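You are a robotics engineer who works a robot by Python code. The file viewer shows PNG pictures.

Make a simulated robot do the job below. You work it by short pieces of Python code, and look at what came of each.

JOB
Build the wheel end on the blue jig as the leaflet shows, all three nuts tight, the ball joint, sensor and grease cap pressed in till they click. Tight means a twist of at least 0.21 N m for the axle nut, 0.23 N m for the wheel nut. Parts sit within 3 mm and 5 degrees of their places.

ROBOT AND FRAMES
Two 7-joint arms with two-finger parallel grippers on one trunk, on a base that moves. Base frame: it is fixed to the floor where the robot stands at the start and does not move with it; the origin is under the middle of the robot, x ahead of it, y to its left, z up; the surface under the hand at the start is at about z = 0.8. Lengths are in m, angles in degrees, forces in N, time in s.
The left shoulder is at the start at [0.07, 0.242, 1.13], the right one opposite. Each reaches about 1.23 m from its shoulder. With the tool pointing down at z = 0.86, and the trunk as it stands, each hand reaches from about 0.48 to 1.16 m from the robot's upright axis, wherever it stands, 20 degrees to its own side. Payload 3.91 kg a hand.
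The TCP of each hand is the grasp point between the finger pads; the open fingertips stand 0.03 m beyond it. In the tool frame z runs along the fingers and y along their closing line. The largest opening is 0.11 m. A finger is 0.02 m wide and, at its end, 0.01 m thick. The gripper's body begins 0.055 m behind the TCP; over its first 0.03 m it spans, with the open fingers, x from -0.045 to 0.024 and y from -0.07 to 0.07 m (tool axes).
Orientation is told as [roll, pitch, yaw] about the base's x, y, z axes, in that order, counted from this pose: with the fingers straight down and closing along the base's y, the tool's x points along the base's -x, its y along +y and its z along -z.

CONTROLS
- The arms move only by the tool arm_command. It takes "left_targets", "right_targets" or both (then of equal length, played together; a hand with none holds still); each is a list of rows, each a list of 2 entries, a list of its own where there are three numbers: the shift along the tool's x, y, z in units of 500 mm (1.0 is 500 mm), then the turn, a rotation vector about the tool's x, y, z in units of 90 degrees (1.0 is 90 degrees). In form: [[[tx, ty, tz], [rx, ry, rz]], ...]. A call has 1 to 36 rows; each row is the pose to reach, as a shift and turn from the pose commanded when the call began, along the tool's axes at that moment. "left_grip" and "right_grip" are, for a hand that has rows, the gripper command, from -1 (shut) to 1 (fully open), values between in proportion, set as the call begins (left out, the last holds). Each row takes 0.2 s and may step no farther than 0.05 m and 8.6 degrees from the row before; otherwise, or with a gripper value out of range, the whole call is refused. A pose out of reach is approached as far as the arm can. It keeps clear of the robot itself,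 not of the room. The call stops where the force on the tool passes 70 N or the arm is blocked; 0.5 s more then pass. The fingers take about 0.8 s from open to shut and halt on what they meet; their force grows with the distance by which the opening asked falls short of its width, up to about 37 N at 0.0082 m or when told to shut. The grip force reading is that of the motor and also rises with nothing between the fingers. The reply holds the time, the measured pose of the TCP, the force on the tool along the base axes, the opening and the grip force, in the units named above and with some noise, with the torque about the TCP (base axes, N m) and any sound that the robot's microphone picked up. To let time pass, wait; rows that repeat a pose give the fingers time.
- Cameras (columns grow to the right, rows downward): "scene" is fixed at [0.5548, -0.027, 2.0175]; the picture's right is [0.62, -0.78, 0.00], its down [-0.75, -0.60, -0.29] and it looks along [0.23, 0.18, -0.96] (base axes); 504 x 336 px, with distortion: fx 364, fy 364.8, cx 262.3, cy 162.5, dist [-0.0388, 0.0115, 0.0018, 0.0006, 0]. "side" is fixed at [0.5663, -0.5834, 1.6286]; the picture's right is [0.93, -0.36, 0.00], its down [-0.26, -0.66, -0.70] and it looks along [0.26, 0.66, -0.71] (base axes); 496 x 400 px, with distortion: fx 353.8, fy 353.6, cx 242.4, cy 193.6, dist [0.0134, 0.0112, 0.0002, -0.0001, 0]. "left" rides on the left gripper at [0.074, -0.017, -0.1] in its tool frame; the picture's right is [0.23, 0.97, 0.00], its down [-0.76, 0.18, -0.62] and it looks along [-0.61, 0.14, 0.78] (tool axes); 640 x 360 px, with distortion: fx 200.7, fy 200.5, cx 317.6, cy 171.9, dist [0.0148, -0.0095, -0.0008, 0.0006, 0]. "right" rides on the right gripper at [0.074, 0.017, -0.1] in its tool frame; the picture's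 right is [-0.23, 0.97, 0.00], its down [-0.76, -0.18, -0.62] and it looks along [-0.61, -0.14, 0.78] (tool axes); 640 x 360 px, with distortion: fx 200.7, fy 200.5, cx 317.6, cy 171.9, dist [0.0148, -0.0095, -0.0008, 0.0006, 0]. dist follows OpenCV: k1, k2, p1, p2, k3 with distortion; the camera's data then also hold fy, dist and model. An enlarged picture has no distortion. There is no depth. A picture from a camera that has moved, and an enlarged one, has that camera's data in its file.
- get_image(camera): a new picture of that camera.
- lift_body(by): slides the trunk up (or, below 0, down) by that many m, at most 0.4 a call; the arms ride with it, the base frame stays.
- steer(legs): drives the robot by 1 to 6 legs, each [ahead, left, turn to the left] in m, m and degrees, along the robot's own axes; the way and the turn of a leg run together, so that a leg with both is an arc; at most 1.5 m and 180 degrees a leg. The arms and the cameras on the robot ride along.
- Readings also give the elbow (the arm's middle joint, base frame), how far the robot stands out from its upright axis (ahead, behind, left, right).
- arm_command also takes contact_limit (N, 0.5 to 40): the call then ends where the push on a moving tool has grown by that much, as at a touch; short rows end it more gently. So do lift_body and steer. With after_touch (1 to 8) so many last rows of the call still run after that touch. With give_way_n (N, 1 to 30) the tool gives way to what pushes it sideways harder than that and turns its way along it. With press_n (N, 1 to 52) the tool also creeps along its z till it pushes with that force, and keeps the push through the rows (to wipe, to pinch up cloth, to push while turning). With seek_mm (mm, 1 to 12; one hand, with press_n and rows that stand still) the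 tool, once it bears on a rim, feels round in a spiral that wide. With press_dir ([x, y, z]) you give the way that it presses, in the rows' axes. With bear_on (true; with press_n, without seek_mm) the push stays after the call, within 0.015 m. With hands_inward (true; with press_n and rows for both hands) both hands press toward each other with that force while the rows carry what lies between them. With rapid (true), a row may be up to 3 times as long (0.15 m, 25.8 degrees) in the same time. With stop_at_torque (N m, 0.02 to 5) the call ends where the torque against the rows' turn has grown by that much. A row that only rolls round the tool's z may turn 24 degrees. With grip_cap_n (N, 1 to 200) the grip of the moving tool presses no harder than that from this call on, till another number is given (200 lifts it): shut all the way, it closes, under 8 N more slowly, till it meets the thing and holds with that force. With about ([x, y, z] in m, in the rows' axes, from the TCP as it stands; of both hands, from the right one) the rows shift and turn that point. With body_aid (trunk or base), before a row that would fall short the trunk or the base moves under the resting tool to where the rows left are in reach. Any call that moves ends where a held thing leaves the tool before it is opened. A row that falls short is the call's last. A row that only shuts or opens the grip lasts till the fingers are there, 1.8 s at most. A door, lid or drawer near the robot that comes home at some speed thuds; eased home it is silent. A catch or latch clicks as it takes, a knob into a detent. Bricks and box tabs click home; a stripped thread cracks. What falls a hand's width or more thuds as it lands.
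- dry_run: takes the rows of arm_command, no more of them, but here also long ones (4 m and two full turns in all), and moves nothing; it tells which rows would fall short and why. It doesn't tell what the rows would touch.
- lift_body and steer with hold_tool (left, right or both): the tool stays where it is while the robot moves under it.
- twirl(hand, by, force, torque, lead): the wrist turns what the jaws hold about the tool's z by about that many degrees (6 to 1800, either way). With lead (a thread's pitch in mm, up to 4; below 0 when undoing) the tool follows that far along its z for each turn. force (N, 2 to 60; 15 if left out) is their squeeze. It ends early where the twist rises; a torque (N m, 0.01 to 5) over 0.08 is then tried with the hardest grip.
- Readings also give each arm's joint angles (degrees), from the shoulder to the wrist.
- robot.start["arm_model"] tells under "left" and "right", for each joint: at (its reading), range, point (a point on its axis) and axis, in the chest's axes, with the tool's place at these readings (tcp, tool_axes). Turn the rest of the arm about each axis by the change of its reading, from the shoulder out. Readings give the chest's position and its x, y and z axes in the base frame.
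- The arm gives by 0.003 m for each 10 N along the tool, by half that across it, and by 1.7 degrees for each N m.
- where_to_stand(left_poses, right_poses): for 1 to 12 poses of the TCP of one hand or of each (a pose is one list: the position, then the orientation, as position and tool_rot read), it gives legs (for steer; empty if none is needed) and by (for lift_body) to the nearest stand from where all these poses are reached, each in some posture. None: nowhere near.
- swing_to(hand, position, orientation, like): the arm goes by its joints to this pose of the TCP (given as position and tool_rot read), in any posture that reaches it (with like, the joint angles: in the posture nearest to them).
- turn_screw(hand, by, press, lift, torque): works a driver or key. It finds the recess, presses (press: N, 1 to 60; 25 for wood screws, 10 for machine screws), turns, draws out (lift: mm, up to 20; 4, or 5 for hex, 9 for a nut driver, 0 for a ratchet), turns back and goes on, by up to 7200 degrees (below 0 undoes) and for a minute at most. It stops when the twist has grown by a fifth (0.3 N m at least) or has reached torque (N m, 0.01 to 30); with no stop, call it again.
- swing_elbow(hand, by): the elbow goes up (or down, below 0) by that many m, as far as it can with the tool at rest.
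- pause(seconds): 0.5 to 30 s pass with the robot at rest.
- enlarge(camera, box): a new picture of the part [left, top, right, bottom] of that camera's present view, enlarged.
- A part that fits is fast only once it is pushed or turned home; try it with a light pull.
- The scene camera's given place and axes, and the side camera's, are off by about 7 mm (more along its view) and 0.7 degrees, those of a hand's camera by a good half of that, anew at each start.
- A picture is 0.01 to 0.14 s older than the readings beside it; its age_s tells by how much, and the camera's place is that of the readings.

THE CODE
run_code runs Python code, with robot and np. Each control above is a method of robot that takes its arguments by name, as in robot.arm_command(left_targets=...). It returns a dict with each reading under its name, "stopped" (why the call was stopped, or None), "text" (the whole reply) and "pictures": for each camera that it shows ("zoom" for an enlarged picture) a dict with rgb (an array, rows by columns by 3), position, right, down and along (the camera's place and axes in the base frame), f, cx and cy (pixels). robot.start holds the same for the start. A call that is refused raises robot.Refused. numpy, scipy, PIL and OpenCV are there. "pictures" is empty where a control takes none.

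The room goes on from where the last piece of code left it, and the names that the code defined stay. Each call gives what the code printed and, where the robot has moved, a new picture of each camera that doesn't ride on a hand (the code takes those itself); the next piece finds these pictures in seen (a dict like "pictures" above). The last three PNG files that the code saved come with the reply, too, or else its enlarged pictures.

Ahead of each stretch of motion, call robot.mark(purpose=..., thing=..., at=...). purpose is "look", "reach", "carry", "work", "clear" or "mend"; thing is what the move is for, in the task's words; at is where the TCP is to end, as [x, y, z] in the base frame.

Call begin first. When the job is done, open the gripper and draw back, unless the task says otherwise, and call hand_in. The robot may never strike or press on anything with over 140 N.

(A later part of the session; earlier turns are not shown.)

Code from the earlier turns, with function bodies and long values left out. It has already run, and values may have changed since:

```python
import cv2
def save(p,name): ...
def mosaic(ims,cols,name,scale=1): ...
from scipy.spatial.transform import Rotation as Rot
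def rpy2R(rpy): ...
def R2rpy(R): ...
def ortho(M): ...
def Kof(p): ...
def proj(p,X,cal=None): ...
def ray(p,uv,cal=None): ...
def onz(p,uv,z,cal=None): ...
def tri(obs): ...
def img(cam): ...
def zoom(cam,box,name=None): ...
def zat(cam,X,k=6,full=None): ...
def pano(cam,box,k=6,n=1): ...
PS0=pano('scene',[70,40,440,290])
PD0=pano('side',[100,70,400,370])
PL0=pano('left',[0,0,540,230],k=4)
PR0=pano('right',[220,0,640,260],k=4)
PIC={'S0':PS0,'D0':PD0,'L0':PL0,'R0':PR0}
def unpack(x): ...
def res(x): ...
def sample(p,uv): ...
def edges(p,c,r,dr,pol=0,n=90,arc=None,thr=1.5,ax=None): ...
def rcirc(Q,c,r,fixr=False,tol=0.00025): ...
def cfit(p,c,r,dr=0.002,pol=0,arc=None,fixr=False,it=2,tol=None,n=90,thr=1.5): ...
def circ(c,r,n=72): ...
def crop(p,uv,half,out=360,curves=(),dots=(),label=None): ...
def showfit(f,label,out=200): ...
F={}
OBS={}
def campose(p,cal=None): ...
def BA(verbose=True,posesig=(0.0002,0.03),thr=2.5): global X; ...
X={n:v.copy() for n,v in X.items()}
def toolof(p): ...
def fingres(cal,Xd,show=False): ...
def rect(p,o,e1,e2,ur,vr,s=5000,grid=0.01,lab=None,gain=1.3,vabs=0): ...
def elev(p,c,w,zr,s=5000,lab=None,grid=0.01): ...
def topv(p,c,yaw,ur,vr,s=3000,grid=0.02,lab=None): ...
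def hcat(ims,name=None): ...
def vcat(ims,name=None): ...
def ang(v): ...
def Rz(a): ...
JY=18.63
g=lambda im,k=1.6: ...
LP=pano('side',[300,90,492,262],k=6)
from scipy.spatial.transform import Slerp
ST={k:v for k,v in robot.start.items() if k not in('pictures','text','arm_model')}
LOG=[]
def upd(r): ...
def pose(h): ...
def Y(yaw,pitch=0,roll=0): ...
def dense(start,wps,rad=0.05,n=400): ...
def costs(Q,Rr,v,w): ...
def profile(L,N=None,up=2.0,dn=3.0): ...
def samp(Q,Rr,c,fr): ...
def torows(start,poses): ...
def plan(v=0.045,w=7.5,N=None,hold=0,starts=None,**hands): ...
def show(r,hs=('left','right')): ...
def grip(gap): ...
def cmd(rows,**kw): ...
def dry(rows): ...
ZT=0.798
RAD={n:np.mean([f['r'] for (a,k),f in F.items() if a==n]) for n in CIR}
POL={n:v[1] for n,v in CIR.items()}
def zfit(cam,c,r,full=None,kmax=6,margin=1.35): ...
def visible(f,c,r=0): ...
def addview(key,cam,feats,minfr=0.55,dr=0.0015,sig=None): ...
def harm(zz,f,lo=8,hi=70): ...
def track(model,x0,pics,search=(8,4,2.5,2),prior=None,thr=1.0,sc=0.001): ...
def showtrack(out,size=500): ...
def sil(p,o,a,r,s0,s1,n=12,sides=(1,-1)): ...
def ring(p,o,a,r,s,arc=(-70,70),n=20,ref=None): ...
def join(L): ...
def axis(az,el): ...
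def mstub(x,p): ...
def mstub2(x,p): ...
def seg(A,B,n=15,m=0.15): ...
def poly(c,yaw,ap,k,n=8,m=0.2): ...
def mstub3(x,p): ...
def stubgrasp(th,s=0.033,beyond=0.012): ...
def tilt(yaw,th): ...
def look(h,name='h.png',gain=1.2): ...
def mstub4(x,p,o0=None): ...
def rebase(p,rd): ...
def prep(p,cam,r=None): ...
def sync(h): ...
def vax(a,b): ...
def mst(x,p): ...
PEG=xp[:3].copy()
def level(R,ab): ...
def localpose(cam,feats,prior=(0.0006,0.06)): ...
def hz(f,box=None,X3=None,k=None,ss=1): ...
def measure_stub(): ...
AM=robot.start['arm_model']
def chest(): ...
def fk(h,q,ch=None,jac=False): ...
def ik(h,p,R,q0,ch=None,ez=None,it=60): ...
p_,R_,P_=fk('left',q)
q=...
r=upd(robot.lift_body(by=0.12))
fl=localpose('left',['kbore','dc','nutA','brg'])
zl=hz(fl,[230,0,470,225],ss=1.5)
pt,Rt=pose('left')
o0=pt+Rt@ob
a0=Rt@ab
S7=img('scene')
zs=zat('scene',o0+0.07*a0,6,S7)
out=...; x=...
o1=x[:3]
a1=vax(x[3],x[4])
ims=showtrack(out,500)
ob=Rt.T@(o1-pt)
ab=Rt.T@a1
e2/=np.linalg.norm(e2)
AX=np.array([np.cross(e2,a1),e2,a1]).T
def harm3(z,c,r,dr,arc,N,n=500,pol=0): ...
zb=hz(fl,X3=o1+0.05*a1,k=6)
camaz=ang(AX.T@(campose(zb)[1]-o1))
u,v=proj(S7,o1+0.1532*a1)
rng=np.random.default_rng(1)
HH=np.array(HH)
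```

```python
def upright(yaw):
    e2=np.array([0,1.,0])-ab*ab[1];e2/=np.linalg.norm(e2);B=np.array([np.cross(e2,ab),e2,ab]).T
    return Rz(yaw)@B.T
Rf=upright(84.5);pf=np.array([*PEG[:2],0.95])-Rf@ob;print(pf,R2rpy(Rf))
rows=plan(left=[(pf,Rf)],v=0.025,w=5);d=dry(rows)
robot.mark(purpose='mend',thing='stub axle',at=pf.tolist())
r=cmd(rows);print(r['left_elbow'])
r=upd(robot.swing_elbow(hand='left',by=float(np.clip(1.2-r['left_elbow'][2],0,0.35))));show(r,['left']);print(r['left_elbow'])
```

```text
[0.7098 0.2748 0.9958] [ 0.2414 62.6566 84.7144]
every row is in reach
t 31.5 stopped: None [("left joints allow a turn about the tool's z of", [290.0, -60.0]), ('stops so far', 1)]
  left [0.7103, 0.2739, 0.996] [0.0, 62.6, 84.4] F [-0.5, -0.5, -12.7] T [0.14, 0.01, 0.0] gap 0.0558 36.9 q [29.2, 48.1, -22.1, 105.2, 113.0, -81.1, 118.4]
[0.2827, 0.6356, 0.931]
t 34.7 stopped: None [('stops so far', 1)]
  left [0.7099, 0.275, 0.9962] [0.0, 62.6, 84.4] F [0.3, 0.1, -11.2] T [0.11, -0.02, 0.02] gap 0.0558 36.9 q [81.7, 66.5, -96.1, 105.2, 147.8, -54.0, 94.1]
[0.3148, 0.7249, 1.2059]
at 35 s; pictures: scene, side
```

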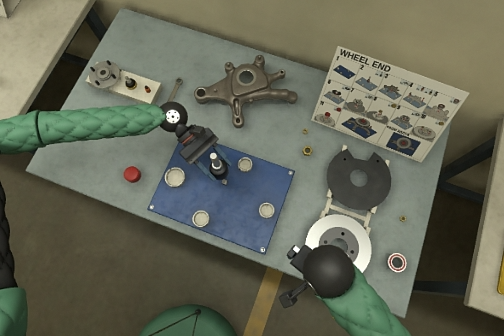

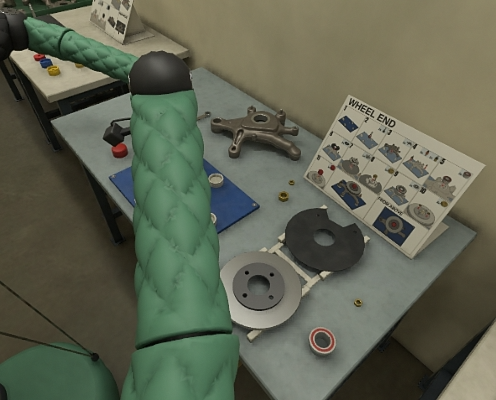

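```python
def minnorm(h,poses,q0=None):
    q=np.array(q0 if q0 is not None else ST[h+'_joint angles'],float);Q=[];E=[]
    for p_,R_ in poses: q,e=ik(h,p_,R_,q);Q.append(q.copy());E.append(fk(h,q)[2][3])
    return np.array(Q),np.array(E)
def rowposes(h,rows):
    p,R=pose(h);return [(p+R@np.array(q[0])*0.5,R@Rot.from_rotvec(np.array(q[1])*np.pi/2).as_matrix()) for q in rows[h+'_targets']]
def check(rows):
    for h in('left','right'):
        if h+'_targets' in rows:
            Q,E=minnorm(h,rowposes(h,rows));rg=np.array(AM[h]['range']);mg=np.minimum(Q-rg[:,0],rg[:,1]-Q).min(0)
            print(h,len(Q),'rows; end q',np.round(Q[-1]),'margin',np.round(mg),'elbow end',np.round(E[-1],2),'min z',round(E[:,2].min(),2))
    t=robot.dry_run(**rows)['text'];print(t);return 'every row is in reach' in t
pf=np.array([*PEG[:2],0.828])-Rf@ob
rows=plan(left=[(pf,Rf)],v=0.025,hold=1)
if check(rows):
    robot.mark(purpose='carry',thing='stub axle',at=(pf-[0,0,0.018]).tolist())
    r=cmd(rows);print(r['left_elbow']);x=measure_stub()
```

```text
left 9 rows; end q [ 72.  62. -98.  98. 150. -52.  83.] margin [89. 81. 49. 40. 14. 61. 79.] elbow end [0.34 0.7  1.15] min z 1.15
every row is in reach
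t 36.6 stopped: None [("left joints allow a turn about the tool's z of", [280.0, -100.0]), ('stops so far', 1)]
  left [0.7084, 0.2745, 0.8745] [-0.1, 62.6, 84.4] F [0.2, -0.3, -12.8] T [0.1, 0.02, 0.01] gap 0.0558 36.7 q [71.6, 63.2, -95.8, 99.8, 147.7, -51.2, 84.7]
[0.3315, 0.7109, 1.1511]
left ['cupB', 'cupD', 'cupC'] dp [-0.27  1.03 -0.44] [-0.001 -0.005 -0.063] res [ 0.2  0.2  0.2  0.1 -0.6 -0.1]
right ['cupB', 'cupC', 'dc'] dp [ 0.06 -1.04  0.48] [ 0.039 -0.014 -0.019] res [-0.3 -0.1 -0.2 -0.   0.7 -0.3]
by arm [0.7076 0.2653 0.8287] seen [0.7077 0.2662 0.8305] [-0.0479 -0.1725] [0.0467 0.0522 0.0155] off mm [-1.1507  0.5808  8.5713]
at 37 s; pictures: scene, side, f.png
```

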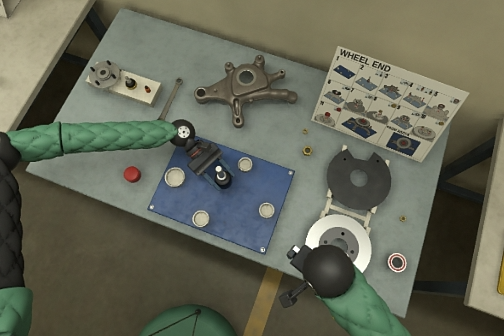

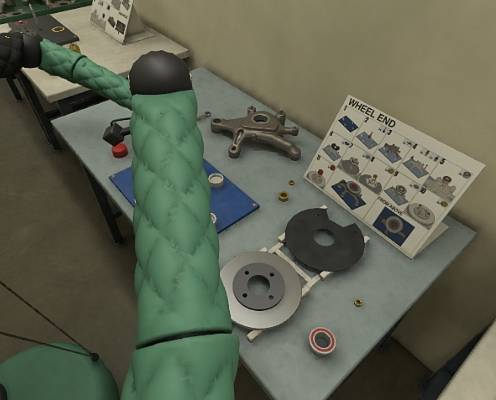

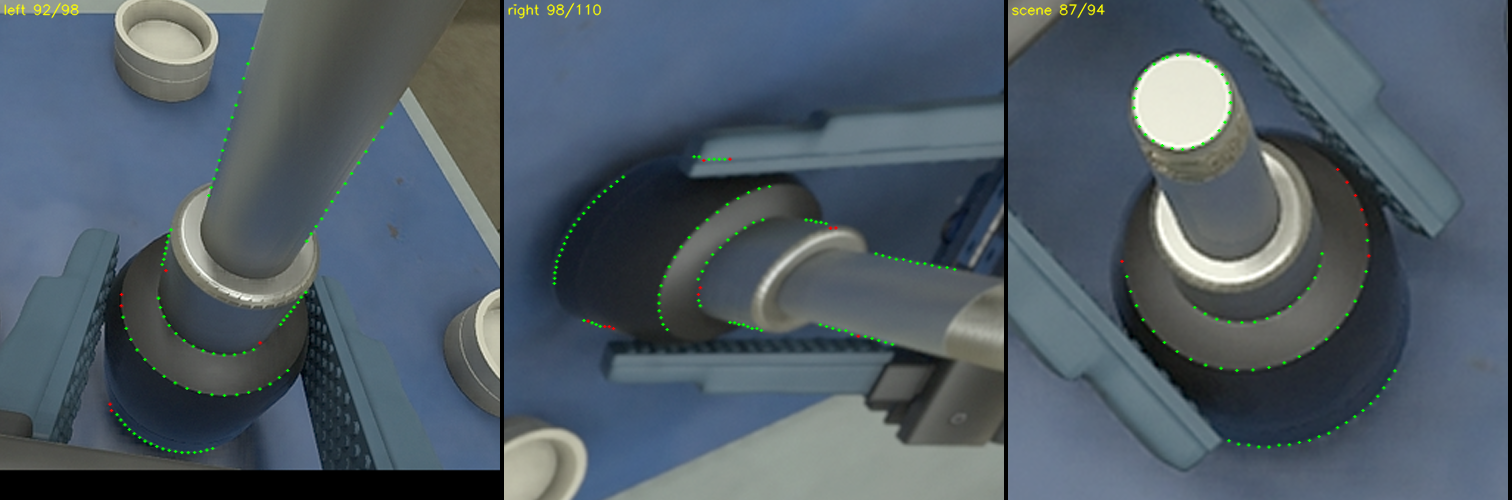

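```python
def lower(h,dxy,dz,dR=None,step=0.002,lim=4,first=2,**kw):
    pt,Rt=pose(h);n=int(np.ceil(dz/step));Rf=Rt if dR is None else dR@Rt
    sl=Slerp([0,1],Rot.from_matrix([Rt,Rf]))
    poses=[(pt+np.r_[np.asarray(dxy[:2])*min(1,i/first),-dz*i/n],sl(min(1,i/first)).as_matrix()) for i in range(1,n+1)]
    return cmd({h+'_targets':torows((pt,Rt),poses)},contact_limit=lim,**kw)
pt,Rt=pose('left');ob=Rt.T@(x[:3]-pt);ab=Rt.T@vax(x[3],x[4])
r=lower('left',(PEG-x[:3]),0.023)
pt,Rt=pose('left');print('foot',pt+Rt@ob,PEG,r['left_elbow'])
```

```text
t 38.2 stopped: stopped in row 5 (left hand): the force on the tool changed by as much as was asked; the commanded pose now lies on the row's line, as far along as the tool got [("left joints allow a turn about the tool's z of", [270.0, -100.0]), ('stops so far', 1), ('stopped in row 5 (left hand)', "the force on the tool changed by as much as was asked; the commanded pose now lies on the row's line, as far along as the tool got")]
  left [0.7105, 0.2739, 0.8683] [0.0, 62.6, 84.4] F [-0.9, -0.7, -10.0] T [0.06, -0.03, -0.03] gap 0.0558 37.4 q [71.0, 62.8, -95.6, 99.1, 147.8, -51.3, 84.1]
foot [0.7098 0.2656 0.8243] [0.7089 0.2656 0.8219] [0.3344, 0.7078, 1.1498]
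at 38 s; pictures: scene, side
```

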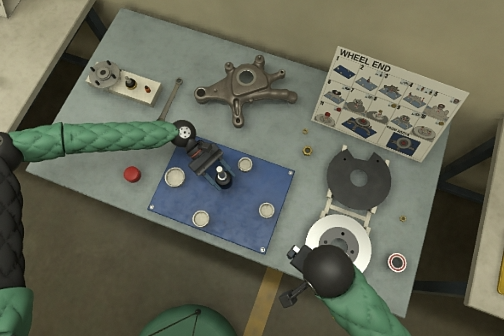

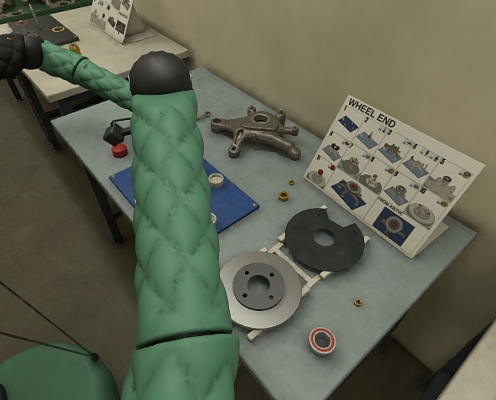

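```python
x=measure_stub()
zl=hz(localpose('left',['cupB','cupC']),[230,100,400,230]);fr=img('right');zr=zat('right',[*PEG[:2],0.82],6,fr)
hcat([cv2.resize(g(zl['rgb'],2),None,fx=1.5,fy=1.5),cv2.resize(g(zr['rgb'],2),None,fx=1.5,fy=1.5)],'h.png');
```

```text
left ['cupB', 'cupD', 'cupC'] dp [-0.09  1.52  0.08] [ 0.022 -0.008 -0.052] res [ 0.5  0.5 -0.   0.2 -0.6 -0.5]
right ['cupB', 'cupC', 'dc'] dp [ 0.03 -1.14  0.45] [ 0.04  -0.015 -0.022] res [-0.3 -0.1 -0.2 -0.1  0.7 -0.2]
by arm [0.7098 0.2656 0.8243] seen [0.7095 0.2657 0.8236] [-0.0215 -0.1356] [0.0466 0.052  0.0155] off mm [0.59   0.0817 1.6257]
left ['cupB', 'cupC'] dp [-0.08  1.45  0.08] [ 0.015 -0.005 -0.073] res [ 0.3  0.6 -0.4 -0.3]
at 38 s; pictures: f.png, h.png
```

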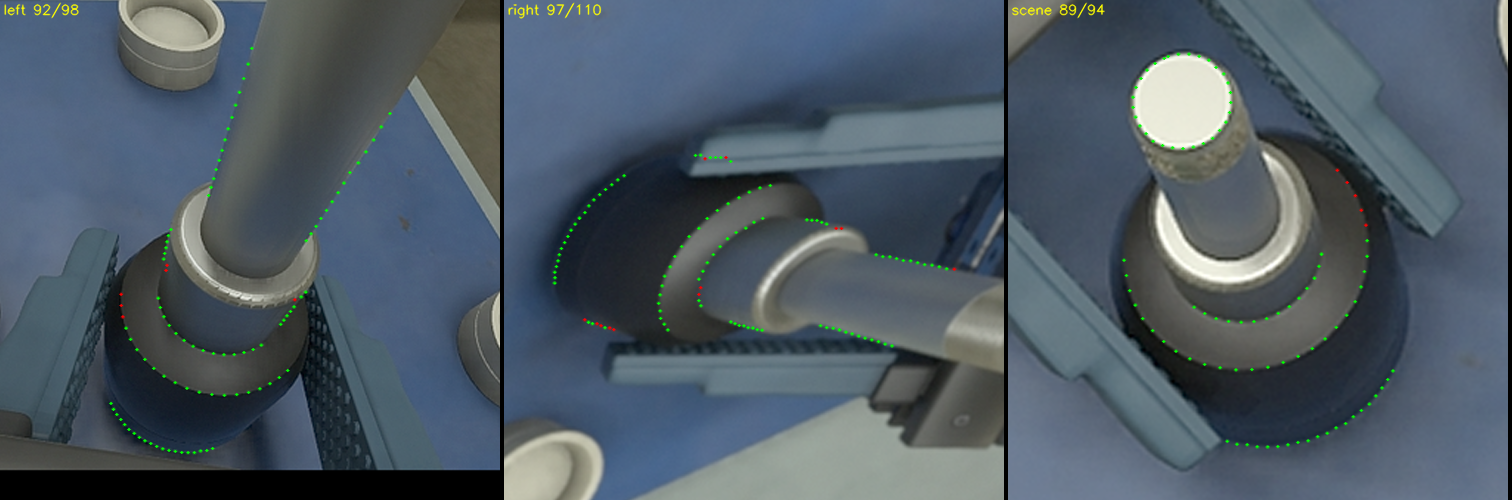

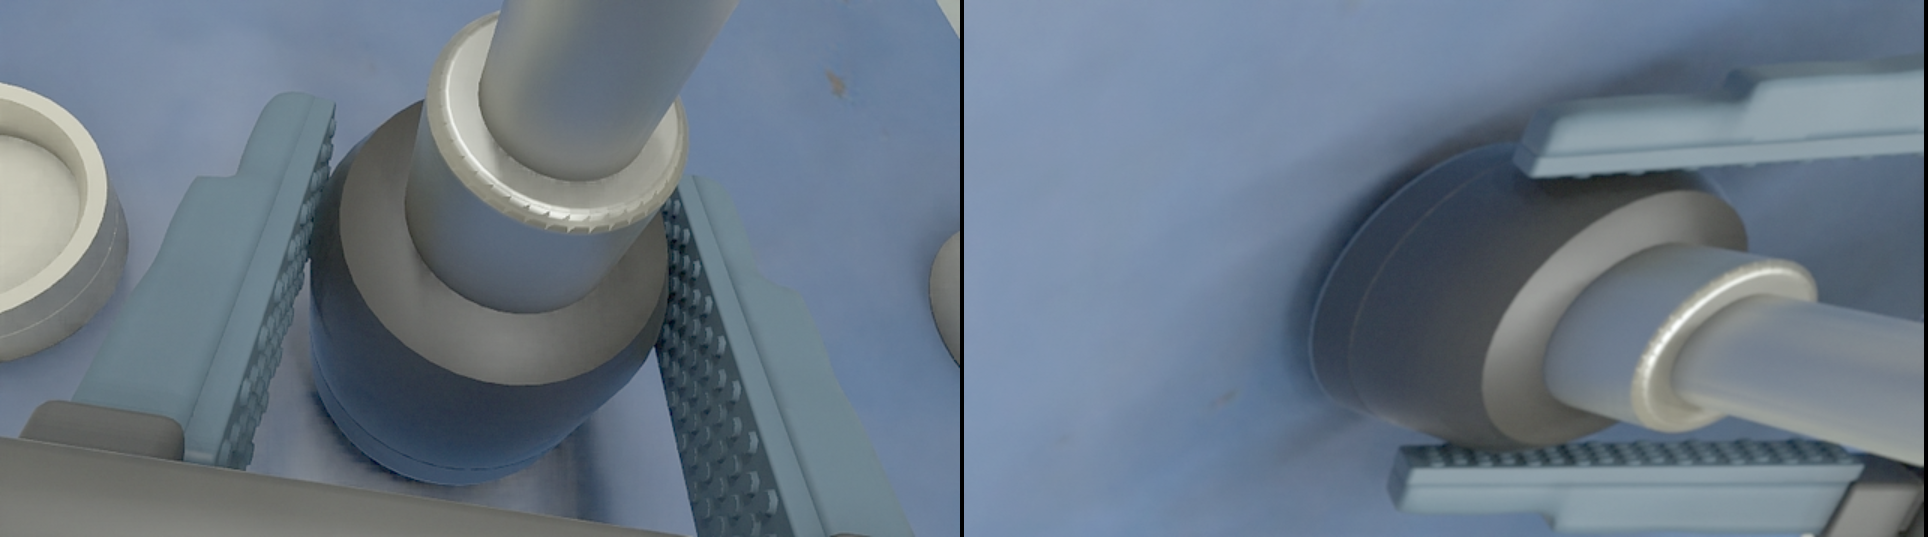

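```python
pt,Rt=pose('left');ob=Rt.T@(x[:3]-pt);ab=Rt.T@vax(x[3],x[4]);dxy=np.r_[(PEG-x[:3])[:2],0]*0.8
angs=np.r_[0,0,-1,-2.5,-5,-9,-14,-20,-26,-31,-35,-38,-40,np.arange(-41,-48.1,-1)]
rows=[[(Rt.T@dxy/0.5).tolist(),(Rt.T@np.array([0,0,a/90.])).tolist()] for a in angs]
ok=check({'left_targets':torows((pt,Rt),[(x[:3]+dxy-Rz(a)@Rt@ob,Rz(a)@Rt) for a in angs])})
if ok:
    robot.mark(purpose='work',thing='stub axle',at=(x[:3]-Rz(-45)@Rt@ob-[0,0,0.012]).tolist())
    r=cmd({'left_targets':rows},about=ob.tolist(),press_n=5,press_dir=(Rt.T@[0,0,-1.]).tolist(),stop_at_torque=0.3)
    pt,Rt=pose('left');print('foot',pt+Rt@ob,PEG,r['left_elbow'])
```

```text
left 21 rows; end q [ 75.  47. -98.  81. 141. -95.  64.] margin [95. 70. 49. 46. 16. 20. 88.] elbow end [0.45 0.61 1.14] min z 1.14
every row is in reach
t 42.9 stopped: None [("left joints allow a turn about the tool's z of", [250.0, -120.0]), ('stops so far', 1)]
  left [0.7153, 0.2711, 0.8597] [0.2, 62.8, 36.9] F [0.7, -0.1, -14.0] T [0.09, -0.15, 0.15] gap 0.0558 37.3 q [73.4, 48.1, -95.8, 82.4, 139.1, -94.9, 64.9]
foot [0.7083 0.2663 0.815 ] [0.7089 0.2656 0.8219] [0.4405, 0.6231, 1.1256]
at 43 s; pictures: scene, side
```

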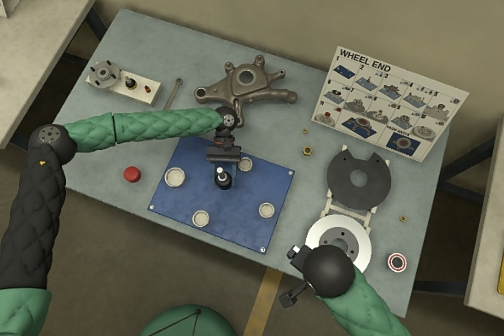

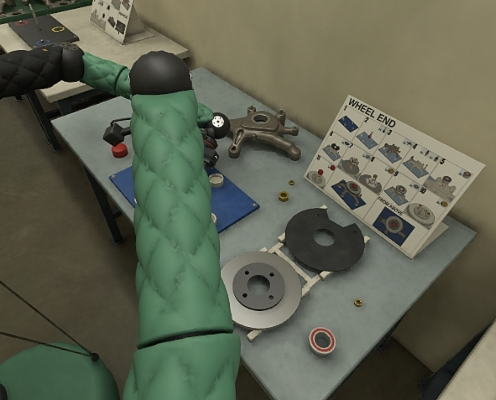

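```python
pt,Rt=pose('left');foot=pt+Rt@ob
poses=[(foot+np.r_[(PEG-foot)[:2]*0.5*min(1,i/2),-0.0015*i]-Rz(2.4*min(1,i/2))@Rt@ob,Rz(2.4*min(1,i/2))@Rt) for i in range(1,9)]
r=cmd({'left_targets':torows((pt,Rt),poses)},contact_limit=11)
pt,Rt=pose('left');print('foot',pt+Rt@ob,PEG,r['left_elbow'])
```

```text
t 44.6 stopped: stopped in row 6 (left hand): the force on the tool changed by as much as was asked; the commanded pose now lies on the row's line, as far along as the tool got [("left joints allow a turn about the tool's z of", [250.0, -120.0]), ('stops so far', 1), ('stopped in row 6 (left hand)', "the force on the tool changed by as much as was asked; the commanded pose now lies on the row's line, as far along as the tool got")]
  left [0.7164, 0.2722, 0.8566] [0.0, 62.6, 38.7] F [1.1, 0.0, -9.9] T [0.01, -0.05, 0.0] gap 0.0558 37.0 q [72.8, 48.6, -95.3, 82.7, 139.4, -93.4, 65.7]
foot [0.7098 0.2672 0.8119] [0.7089 0.2656 0.8219] [0.4388, 0.6256, 1.1223]
at 45 s; pictures: scene, side
```

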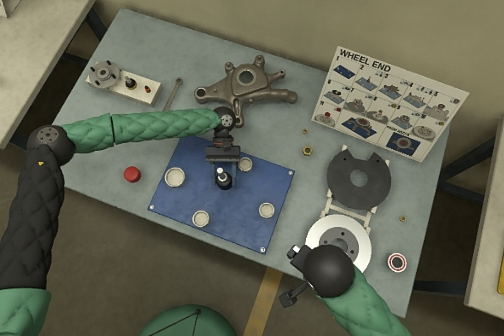

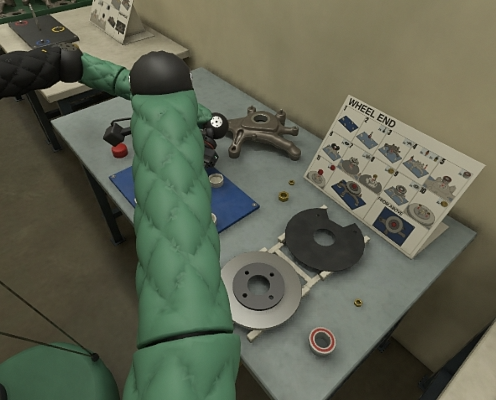

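```python
BA(False,posesig=(0.0006,0.05))
xp,sd,out=track(lambda x,p:poly(x[:3],x[3],x[4],4),[*PEG,np.radians(JY),0.0083],[PS0,PL0,PR0],search=(3,2));PEG=xp[:3].copy();print(PEG)
print('edge',onz(PS0,[(0,900),(1400,1440)],ZT),'leaflet top',tri([(LP,(295,28)),(PS0,(1632,42))]),onz(PS0,[(1468,494),(2138,746)],ZT))
def KF(c,yaw): a=np.radians(yaw);return lambda u,v,z:np.array([c[0]+u*np.sin(a)+v*np.cos(a),c[1]-u*np.cos(a)+v*np.sin(a),z])
dK=ang(X['cupA']-PEG)-ang(X['kbj']-X['kbore']);KY=JY-dK;print(KY)
K0=KF(X['kbore'],KY);KJ=KF(PEG,JY)
c0,Rc0=chest()
def stance(d,hd,dz=0,l=0):
    return Rz(hd)@(np.array([d,l,0])+c0*[1,1,0])+[0,0,c0[2]+dz],Rz(hd)@Rc0
tests={'left':[(K0(-.166,-.045,.843),KY-90),(K0(-.166,-.045,1.03),KY-90),(KJ(-.166,-.045,1.03),JY-90),(KJ(-.166,-.045,.867),JY-90),(np.array([.735,.882,.87]),0),(np.array([.527,.536,.83]),0),(KF(X['shc'],JY)(-.125,0,.84),JY-90),(KF(X['dc'],JY)(-.125,0,.84),JY-90),(KJ(0,0,.97),0),(KJ(.127,.03,.92),0)],
'right':[(K0(.128,-.047,.862),KY-90),(K0(.128,-.047,1.05),KY-90),(KJ(.128,-.047,1.05),JY-90),(KJ(.128,-.047,.886),JY-90),(np.array([.855,-.341,.84]),0),(np.array([1.04,.166,.83]),0),(KF(X['shc'],JY)(.125,0,.84),JY-90),(KF(X['dc'],JY)(.125,0,.84),JY-90),(KJ(0,0,.97),0),(KJ(.125,0,1.02),JY-90)]}
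for d,hd in ((0.12,18.6),(0.13,10)):
    print('stance',d,hd)
    for h in tests:
        for p_,yw in tests[h]:
            q,e=ik(h,p_,Y(yw),AM[h]['at'],stance(d,hd),ez=1.2,it=200);print(' ',h,np.round(p_,2),np.round(q),round(e,3))
```

```text
[0.7088 0.2656 0.822 ]
edge [[ 0.3464  0.6863  0.798 ]
 [ 0.6218 -0.1286  0.798 ]] leaflet top (array([1.2322, 0.217 , 1.0625]), [0.3, 0.3]) [[ 1.0895  0.1755  0.798 ]
 [ 1.2088 -0.2301  0.798 ]]
37.2029746770839
stance 0.12 18.6
  left [0.91 0.55 0.84] [  86.   34. -107.   76.   92.  -70.  -29.] 0.0
  left [0.91 0.55 1.03] [ 84.  38. -83.  81.  85. -93. -28.] 0.0
  left [0.61 0.41 1.03] [ 82.  54. -84. 129.  86. -93. -16.] 0.0
  left [0.61 0.41 0.87] [  85.   52. -107.  124.   75.  -74.  -15.] 0.0
  left [0.74 0.88 0.87] [  83.   59. -100.   73.   91.  -74.   -4.] 0.0
  left [0.53 0.54 0.83] [  82.   69. -110.  127.   71.  -70.   43.] 0.0
  left [0.97 0.03 0.84] [  87.   -7. -112.   63.   97.  -70.  -21.] 0.0
  left [ 0.74 -0.05  0.84] [  87.   -2. -110.   97.   84.  -71.   11.] 0.0
  left [0.71 0.27 0.97] [ 85.  34. -94. 117.  83. -86.  65.] 0.0
  left [0.78 0.15 0.92] [  86.   19. -100.  104.   83.  -80.   67.] 0.0
  right [1.08 0.31 0.86] [  87.   12. -110.   51.  -79.   72.  -70.] 0.0
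  right [1.08 0.31 1.05] [  85.   15.  -79.   57. -100.   95.  -68.] 0.0
  right [0.71 0.13 1.05] [ 84.  44. -83. 127. -92.  95.  -8.] 0.0
  right [0.71 0.13 0.89] [  86.   42. -106.  123. -103.   77.   -7.] 0.0
  right [ 0.86 -0.34  0.84] [  54.   85.  -76.  111. -101.   71. -134.] 0.0
  right [1.04 0.17 0.83] [  87.   29. -110.   74.  -87.   69. -117.] 0.0
  right [ 1.05 -0.2   0.84] [  84.   60. -104.   85.  -91.   70.  -65.] 0.0
  right [ 0.82 -0.28  0.84] [  63.   84.  -86.  118. -104.   71.  -54.] 0.0
  right [0.71 0.27 0.97] [ 86.  28. -94. 114. -96.  86. -75.] 0.0
  right [0.75 0.15 1.02] [ 84.  42. -87. 121. -94.  91. -12.] 0.0
stance 0.13 10
  left [0.91 0.55 0.84] [  85.   49. -105.   84.   89.  -71.  -27.] 0.0
  left [0.91 0.55 1.03] [ 82.  52. -81.  89.  85. -93. -27.] 0.0
  left [0.61 0.41 1.03] [ 78.  69. -79. 134.  86. -93. -16.] 0.0
  left [0.61 0.41 0.87] [  83.   66. -106.  130.   72.  -75.  -15.] 0.0
  left [0.74 0.88 0.87] [ 78.  73. -95.  78.  90. -74.  -5.] 0.0
  left [0.53 0.54 0.83] [ 65.  84. -94. 131.  68. -70.  41.] 0.0
  left [0.97 0.03 0.84] [  87.    8. -109.   74.   92.  -70.  -15.] 0.0
  left [ 0.74 -0.05  0.84] [  87.    9. -110.  105.   81.  -71.   16.] 0.0
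  left [0.71 0.27 0.97] [ 84.  47. -93. 124.  82. -86.  67.] 0.0
  left [0.78 0.15 0.92] [  86.   32. -100.  112.   82.  -80.   71.] 0.0
  right [1.08 0.31 0.86] [  87.   -4. -116.   40.  -71.   71.  -76.] 0.0
  right [1.08 0.31 1.05] [  85.    0.  -77.   47. -103.   96.  -72.] 0.0
  right [0.71 0.13 1.05] [ 85.  31. -84. 122. -93.  95.  -8.] 0.0
  right [0.71 0.13 0.89] [  86.   30. -106.  119. -102.   76.   -7.] 0.0
  right [ 0.86 -0.34  0.84] [  80.   73. -102.  110. -101.   71. -131.] 0.0
  right [1.04 0.17 0.83] [  87.   16. -111.   68.  -84.   68. -119.] 0.0
  right [ 1.05 -0.2   0.84] [  86.   48. -106.   82.  -90.   70.  -64.] 0.0
  right [ 0.82 -0.28  0.84] [  81.   71. -104.  116. -103.   71.  -51.] 0.0
  right [0.71 0.27 0.97] [ 86.  16. -95. 109. -96.  86. -77.] 0.0
  right [0.75 0.15 1.02] [ 85.  30. -88. 116. -94.  91. -13.] 0.0
at 45 s; pictures: none, as the robot has not moved
```

```python
def still(rows,n):
    return {k:[[[0,0,0],[0,0,0]]]*n+v for k,v in rows.items()}
pt,Rt=pose('left');w3=np.array([0.84,0.37,1.02])
rows=still(plan(left=[(pt-0.065*Rt[:,2]+[0,0,0.01],Rt,0.025),(np.array([0.80,0.345,0.975]),tilt(15,35),0.04),(w3,Y(-25))],v=0.035,w=8),2)
if check(rows):
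    robot.mark(purpose='clear',thing='stub axle',at=w3.tolist())
    r=cmd(rows,left_grip=grip(0.076));print(r['left_elbow'])
    S8=img('scene');z=zat('scene',[*PEG[:2],0.9],6,S8);f=cfit(z,[*PEG[:2],0.9632],0.00878,0.002,-1);print(f['c'],f['r'],f['fr']);save(z,'f.png')
```

```text
left 18 rows; end q [ 90.  53. -94.  92.  90. -86.  14.] margin [ 80.  69.  50.  52.  23.  11. 107.] elbow end [0.43 0.65 1.24] min z 1.12
every row is in reach
t 48.8 stopped: None [("left joints allow a turn about the tool's z of", [180.0, -150.0]), ('stops so far', 1)]
  left [0.8392, 0.3703, 1.0203] [-0.1, -0.1, -25.0] F [0.3, 0.6, -0.8] T [0.04, 0.03, 0.01] gap 0.0755 0.0 q [91.0, 53.8, -94.0, 93.4, 90.1, -86.5, 14.7]
[0.4191, 0.6568, 1.2479]
[0.7094 0.2654 0.9632] 0.008799413855786488 1.0
at 49 s; pictures: scene, side, f.png
```

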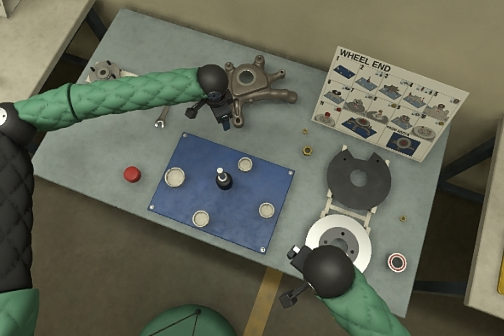

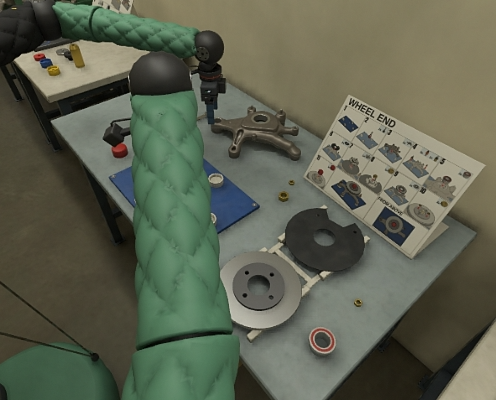

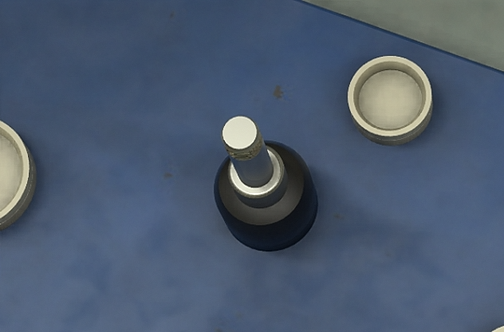

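```python
for k in [k for k in OBS if k[0]=='stub']: pass
STUB=f['c'].copy()
ims=addview('L8','left',['kbore','kbj','ksen','nutA','nut1','hub'])+addview('R8','right',['cupA','cupB','cupC','cupD','dc','brg','kbore','nutA'])
BA(posesig=(0.0006,0.05));mosaic(ims,8,'f.png')
PL8=pano('left',[60,0,560,230],k=3);save(PL8,'h.png')
robot.mark(purpose='reach',thing='knuckle',at=K0(-.166,-.045,.843).tolist())
r=upd(robot.steer(legs=[[0.13,0.02,17]]));show(r);print(r['robot x, y, heading'],r['chest position'])
```

```text
kbj L8 moved mm [1.7  1.89]
ksen no fit
nutA no fit
nut1 L8 moved mm [ 2.02 -1.17]
hub not in view
cupA not in view
cupB R8 moved mm [1.62 0.8 ]
cupC R8 moved mm [1.33 0.31]
cupD not in view
dc R8 moved mm [ 1.4  -0.53]
brg R8 moved mm [ 1.39 -0.89]
kbore R8 moved mm [2.81 1.73]
scene [  6.7  -1.3 -20. ] [ 0.41 -0.4  -0.32] sd [1.6 1.7 1.2]
side [2.2 0.6 8.5] [-0.01  0.1   0.05] sd [1.1 1.1 1.2]
left [-0.8 -3.   7. ] [ 0.05 -0.19  0.05] sd [0.2 0.4 0.7]
right [ 2.9 -1.8 -4.5] [0.09 0.27 0.17] sd [0.2 0.4 0.8]
cost 40.436813646477326 dof 167 peg sd [0.0005 0.0004 0.0008]
L0 [ 0.21 -0.19  0.02] [-0.021 -0.02   0.022]
R0 [-0.02  0.86 -1.  ] [-0.037  0.039  0.059]
L1 [ 0.15 -0.23 -0.33] [ 0.017  0.037 -0.043]
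R6 [0.22 0.13 0.1 ] [ 0.008 -0.031  0.012]
L6 [-0.69 -0.39  0.08] [ 0.011 -0.023  0.019]
L8 [-0.35 -0.54  0.39] [ 0.019 -0.011 -0.013]
R8 [ 0.05 -0.64  0.29] [ 0.028 -0.005 -0.021]
t 51.4 stopped: None [('stops so far', 1)]
  left [0.8198, 0.6412, 1.0176] [-0.2, 0.0, -7.6] F [0.7, -0.9, 1.1] T [0.0, -0.05, 0.01] gap 0.0755 0.1 q [91.0, 53.8, -94.0, 93.3, 90.2, -86.5, 14.7]
  right [0.7639, 0.1169, 1.189] [-0.2, 0.3, 17.2] F [-0.8, -0.3, 0.0] T [0.0, -0.02, 0.02] gap 0.1097 0.0 q [89.5, 42.4, -72.1, 120.6, -81.6, 105.2, -100.7]
[0.13, 0.0408, 17.1] [0.1386, 0.044, 1.2416]
at 51 s; pictures: scene, side, f.png, h.png
```

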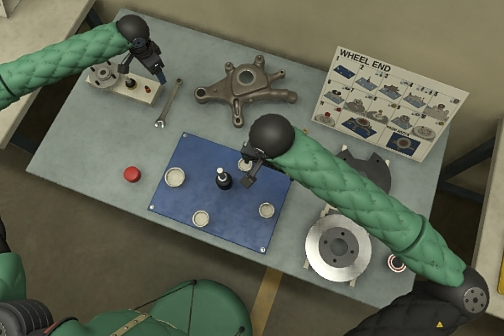

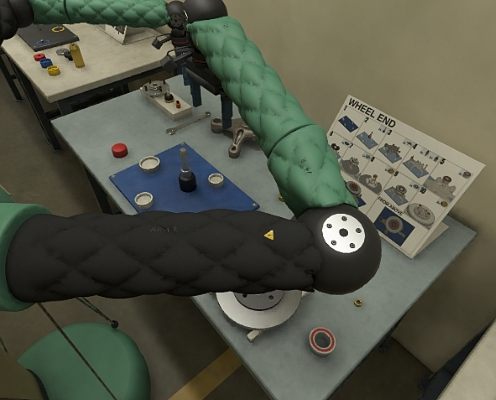

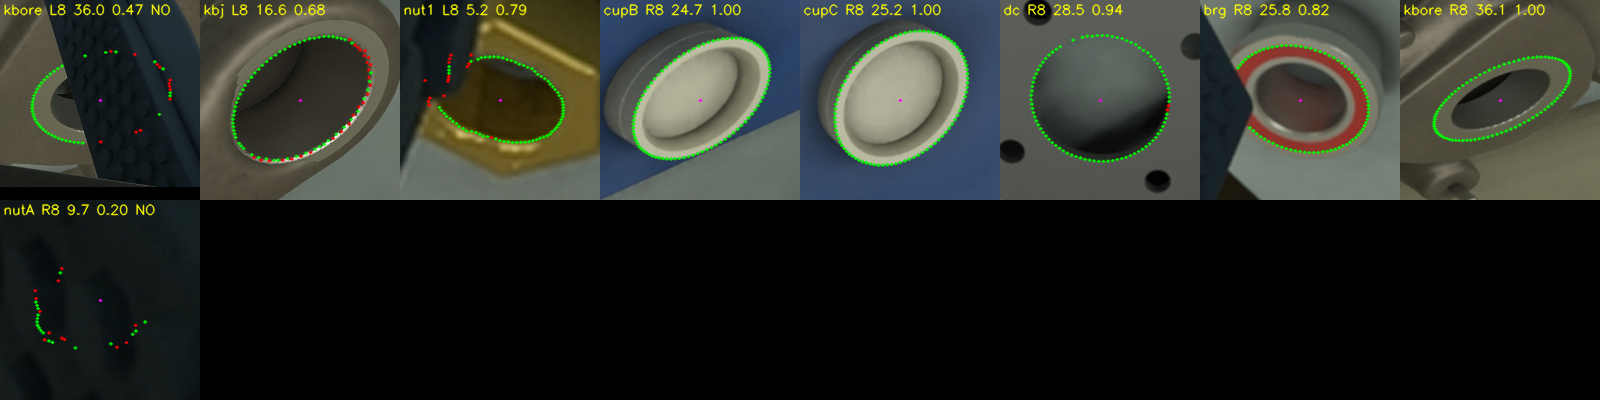

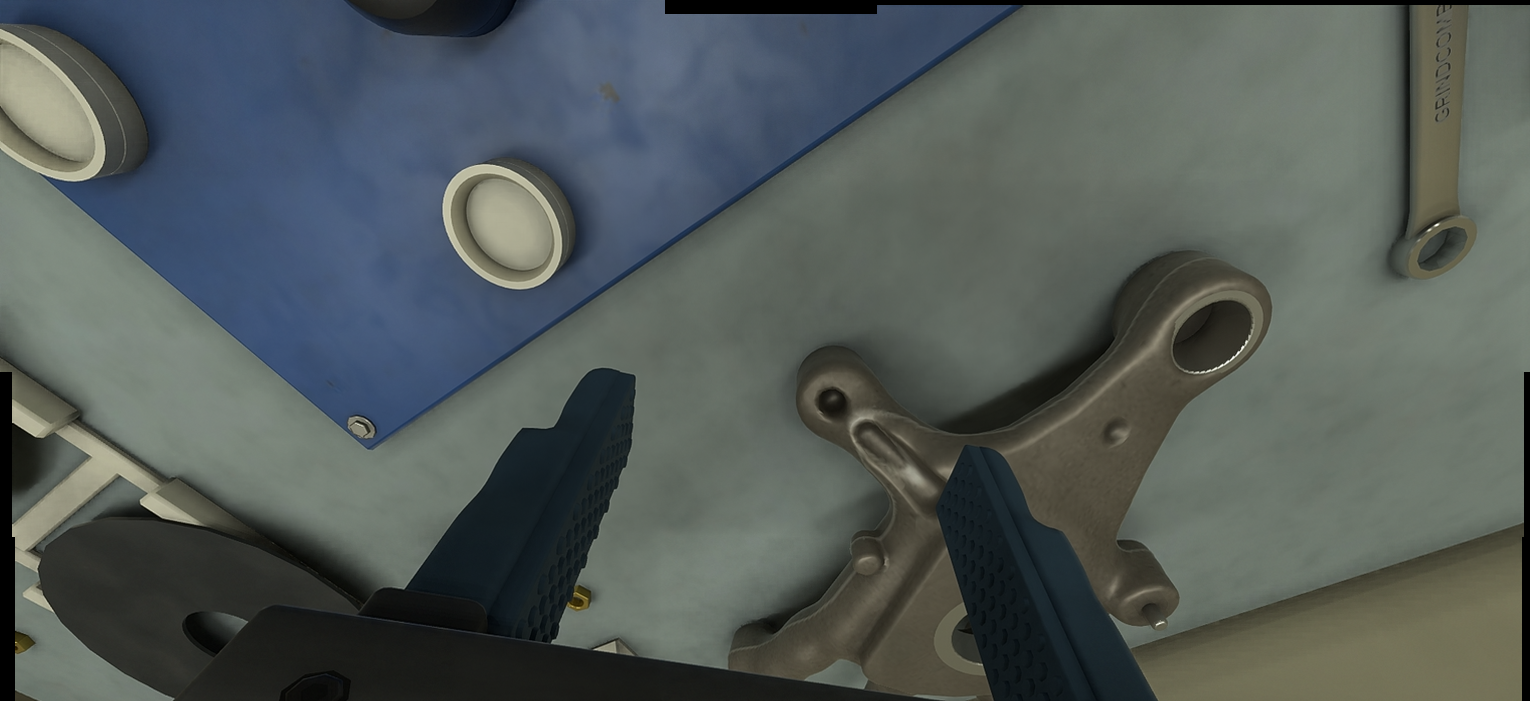

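```python
ims=addview('L9','left',['kbj','hub','kbore'],dr=0.003)+addview('R9','right',['cupB','kbore','kbj','ksen','nutA','nut1','shc','sh1'],dr=0.003)+addview('D9','side',['cupA','cupB','cupD'])
mosaic(ims,8,'f.png')
PL9=pano('left',[60,0,560,230],k=3);PR9=pano('right',[100,0,640,250],k=3);vcat([g(PL9['rgb'],1.2),g(PR9['rgb'],1.2)],'h.png');
```

```text
cupB R9 moved mm [-0.23  0.59]
kbj R9 moved mm [-0.35  0.44]
ksen no fit
nutA R9 moved mm [-0.5   0.59]
nut1 R9 moved mm [-0.66  0.51]
sh1 R9 moved mm [-0.52  0.66]
cupA D9 moved mm [ 0.03 -0.2 ]
cupB D9 moved mm [0.04 0.02]
cupD D9 moved mm [ 0.13 -0.34]
at 51 s; pictures: f.png, h.png
```

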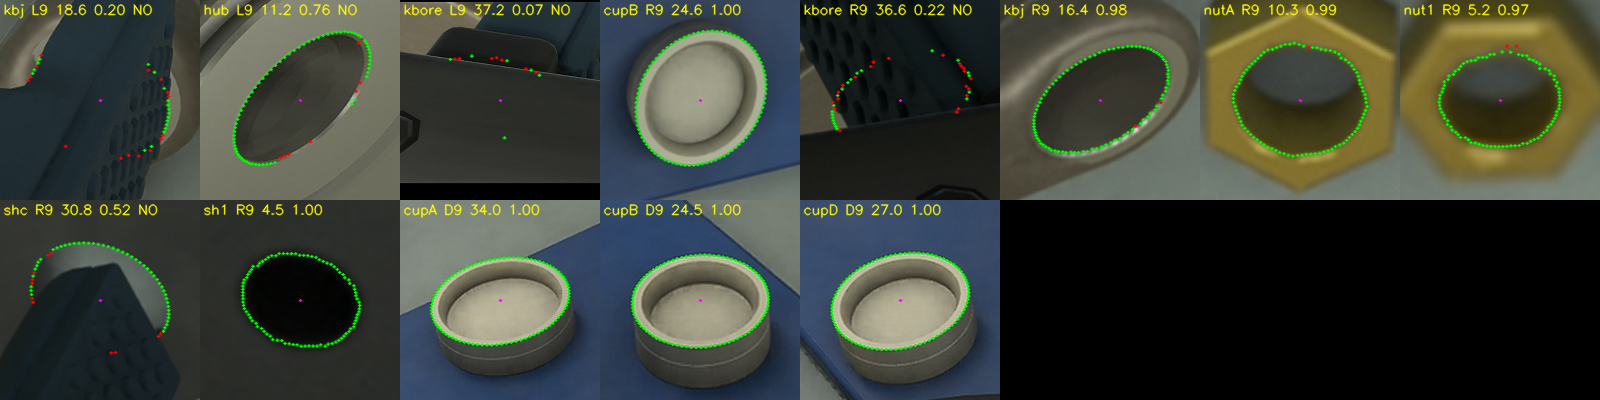

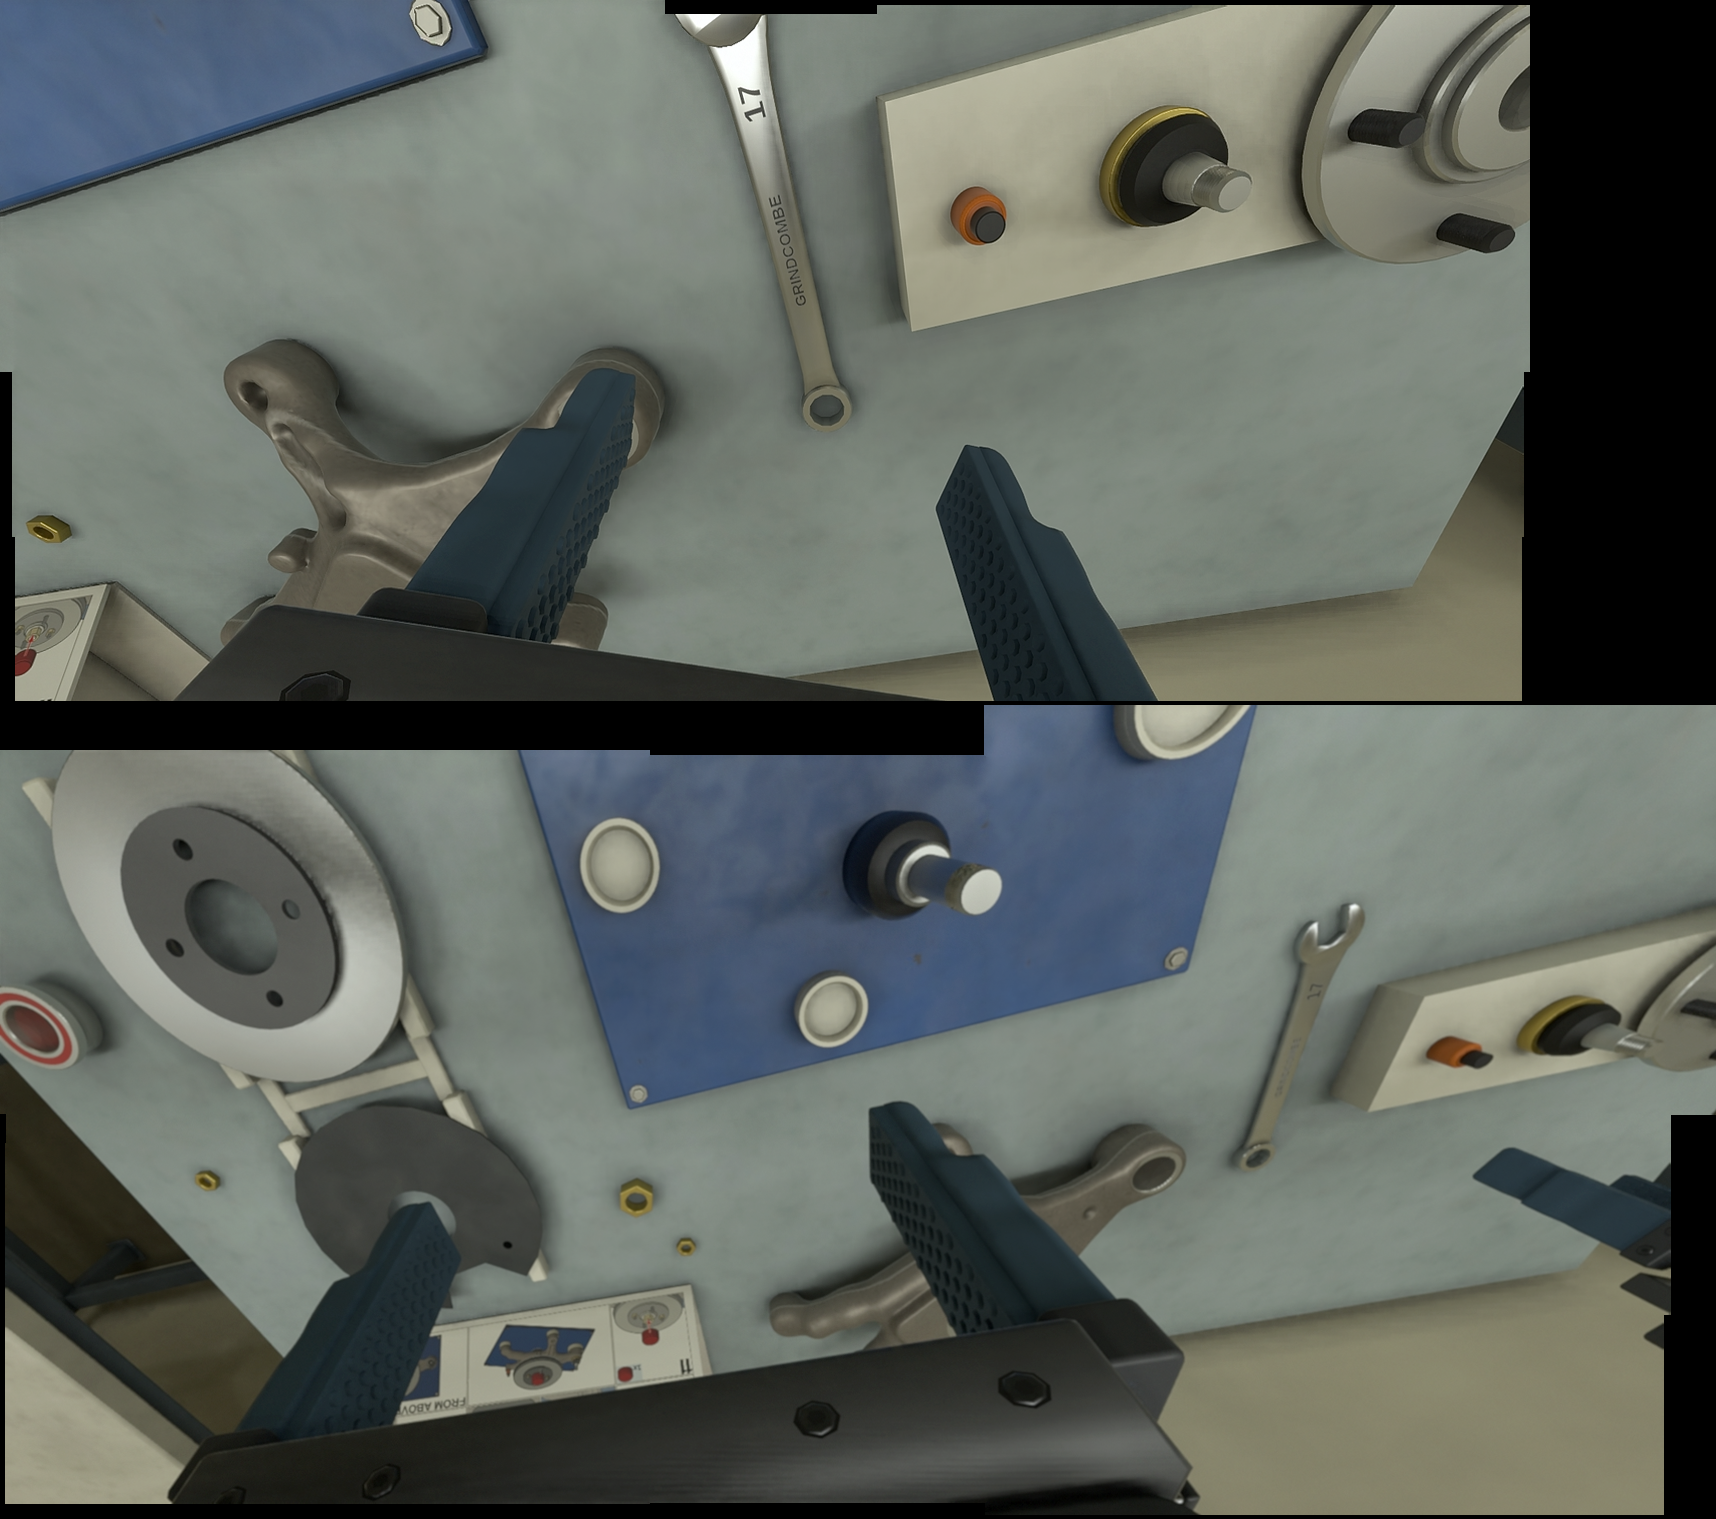

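```python
RAD.update(sen=0.0048,bj=0.0050,stubJ=0.00878,cap=0.0245);POL.update(stubJ=0);X['stubJ']=STUB.copy()
ims=addview('L9b','left',['sen','bj'],dr=0.002,minfr=0.4)+addview('S9','scene',['stubJ','cap'],dr=0.0015,minfr=0.4)+addview('D9b','side',['stubJ','cap'],dr=0.0015,minfr=0.4)
for n in('sen','bj'):
    for k,P in(('S0',PS0),('D0',PD0)):
        ft=cfit(P,X[n],RAD[n],0.0012);ims.append(showfit(ft,f"{n} {k} {ft['r']*1000:.1f} {ft['fr']:.2f}"));print(n,k,ft['c']-X[n])
mosaic(ims,10,'f.png')
eu=K0(1,0,0)-K0(0,0,0);ev=K0(0,1,0)-K0(0,0,0)
PR9['dp']=PIC['R9']['dp']
def mtube(x,p):
    o=K0(0.118,x[0],x[1]);a=eu+x[2]*ev+np.array([0,0,x[3]]);a/=np.linalg.norm(a);return sil(p,o,a,x[4],-0.018,0.014,14)
xt,sd,out=track(mtube,[-0.047,0.848,0,0,0.019],[PS0,PD0],search=(8,5,3,3));print(xt,sd);ims=showtrack(out,400)
c=K0(0.128,xt[0],xt[1])
ims+=[rect(PD0,c,eu,[0,0,1],(-0.06,0.08),(-0.06,0.04),4000),rect(PS0,c,eu,ev,(-0.06,0.08),(-0.05,0.05),4000),elev(PD0,X['kbj'],0.04,(0.77,0.87),4000)]
hcat(ims,'h.png');
```

```text
bj L9b moved mm [-0.14  0.6 ]
stubJ S9 moved mm [0.17 0.17]
cap S9 moved mm [-1.09  2.21]
stubJ D9b moved mm [0.28 0.68]
cap D9b moved mm [-0.79  2.5 ]
sen S0 [-0.0001  0.001   0.    ]
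sen D0 [0.0001 0.0023 0.    ]
bj S0 [0.0002 0.0007 0.    ]
bj D0 [0.0002 0.0007 0.    ]
[-0.0414  0.8418  0.3135 -0.4073  0.0197] [0.0004 0.0005 0.0327 0.0407 0.0001]
at 51 s; pictures: f.png
```

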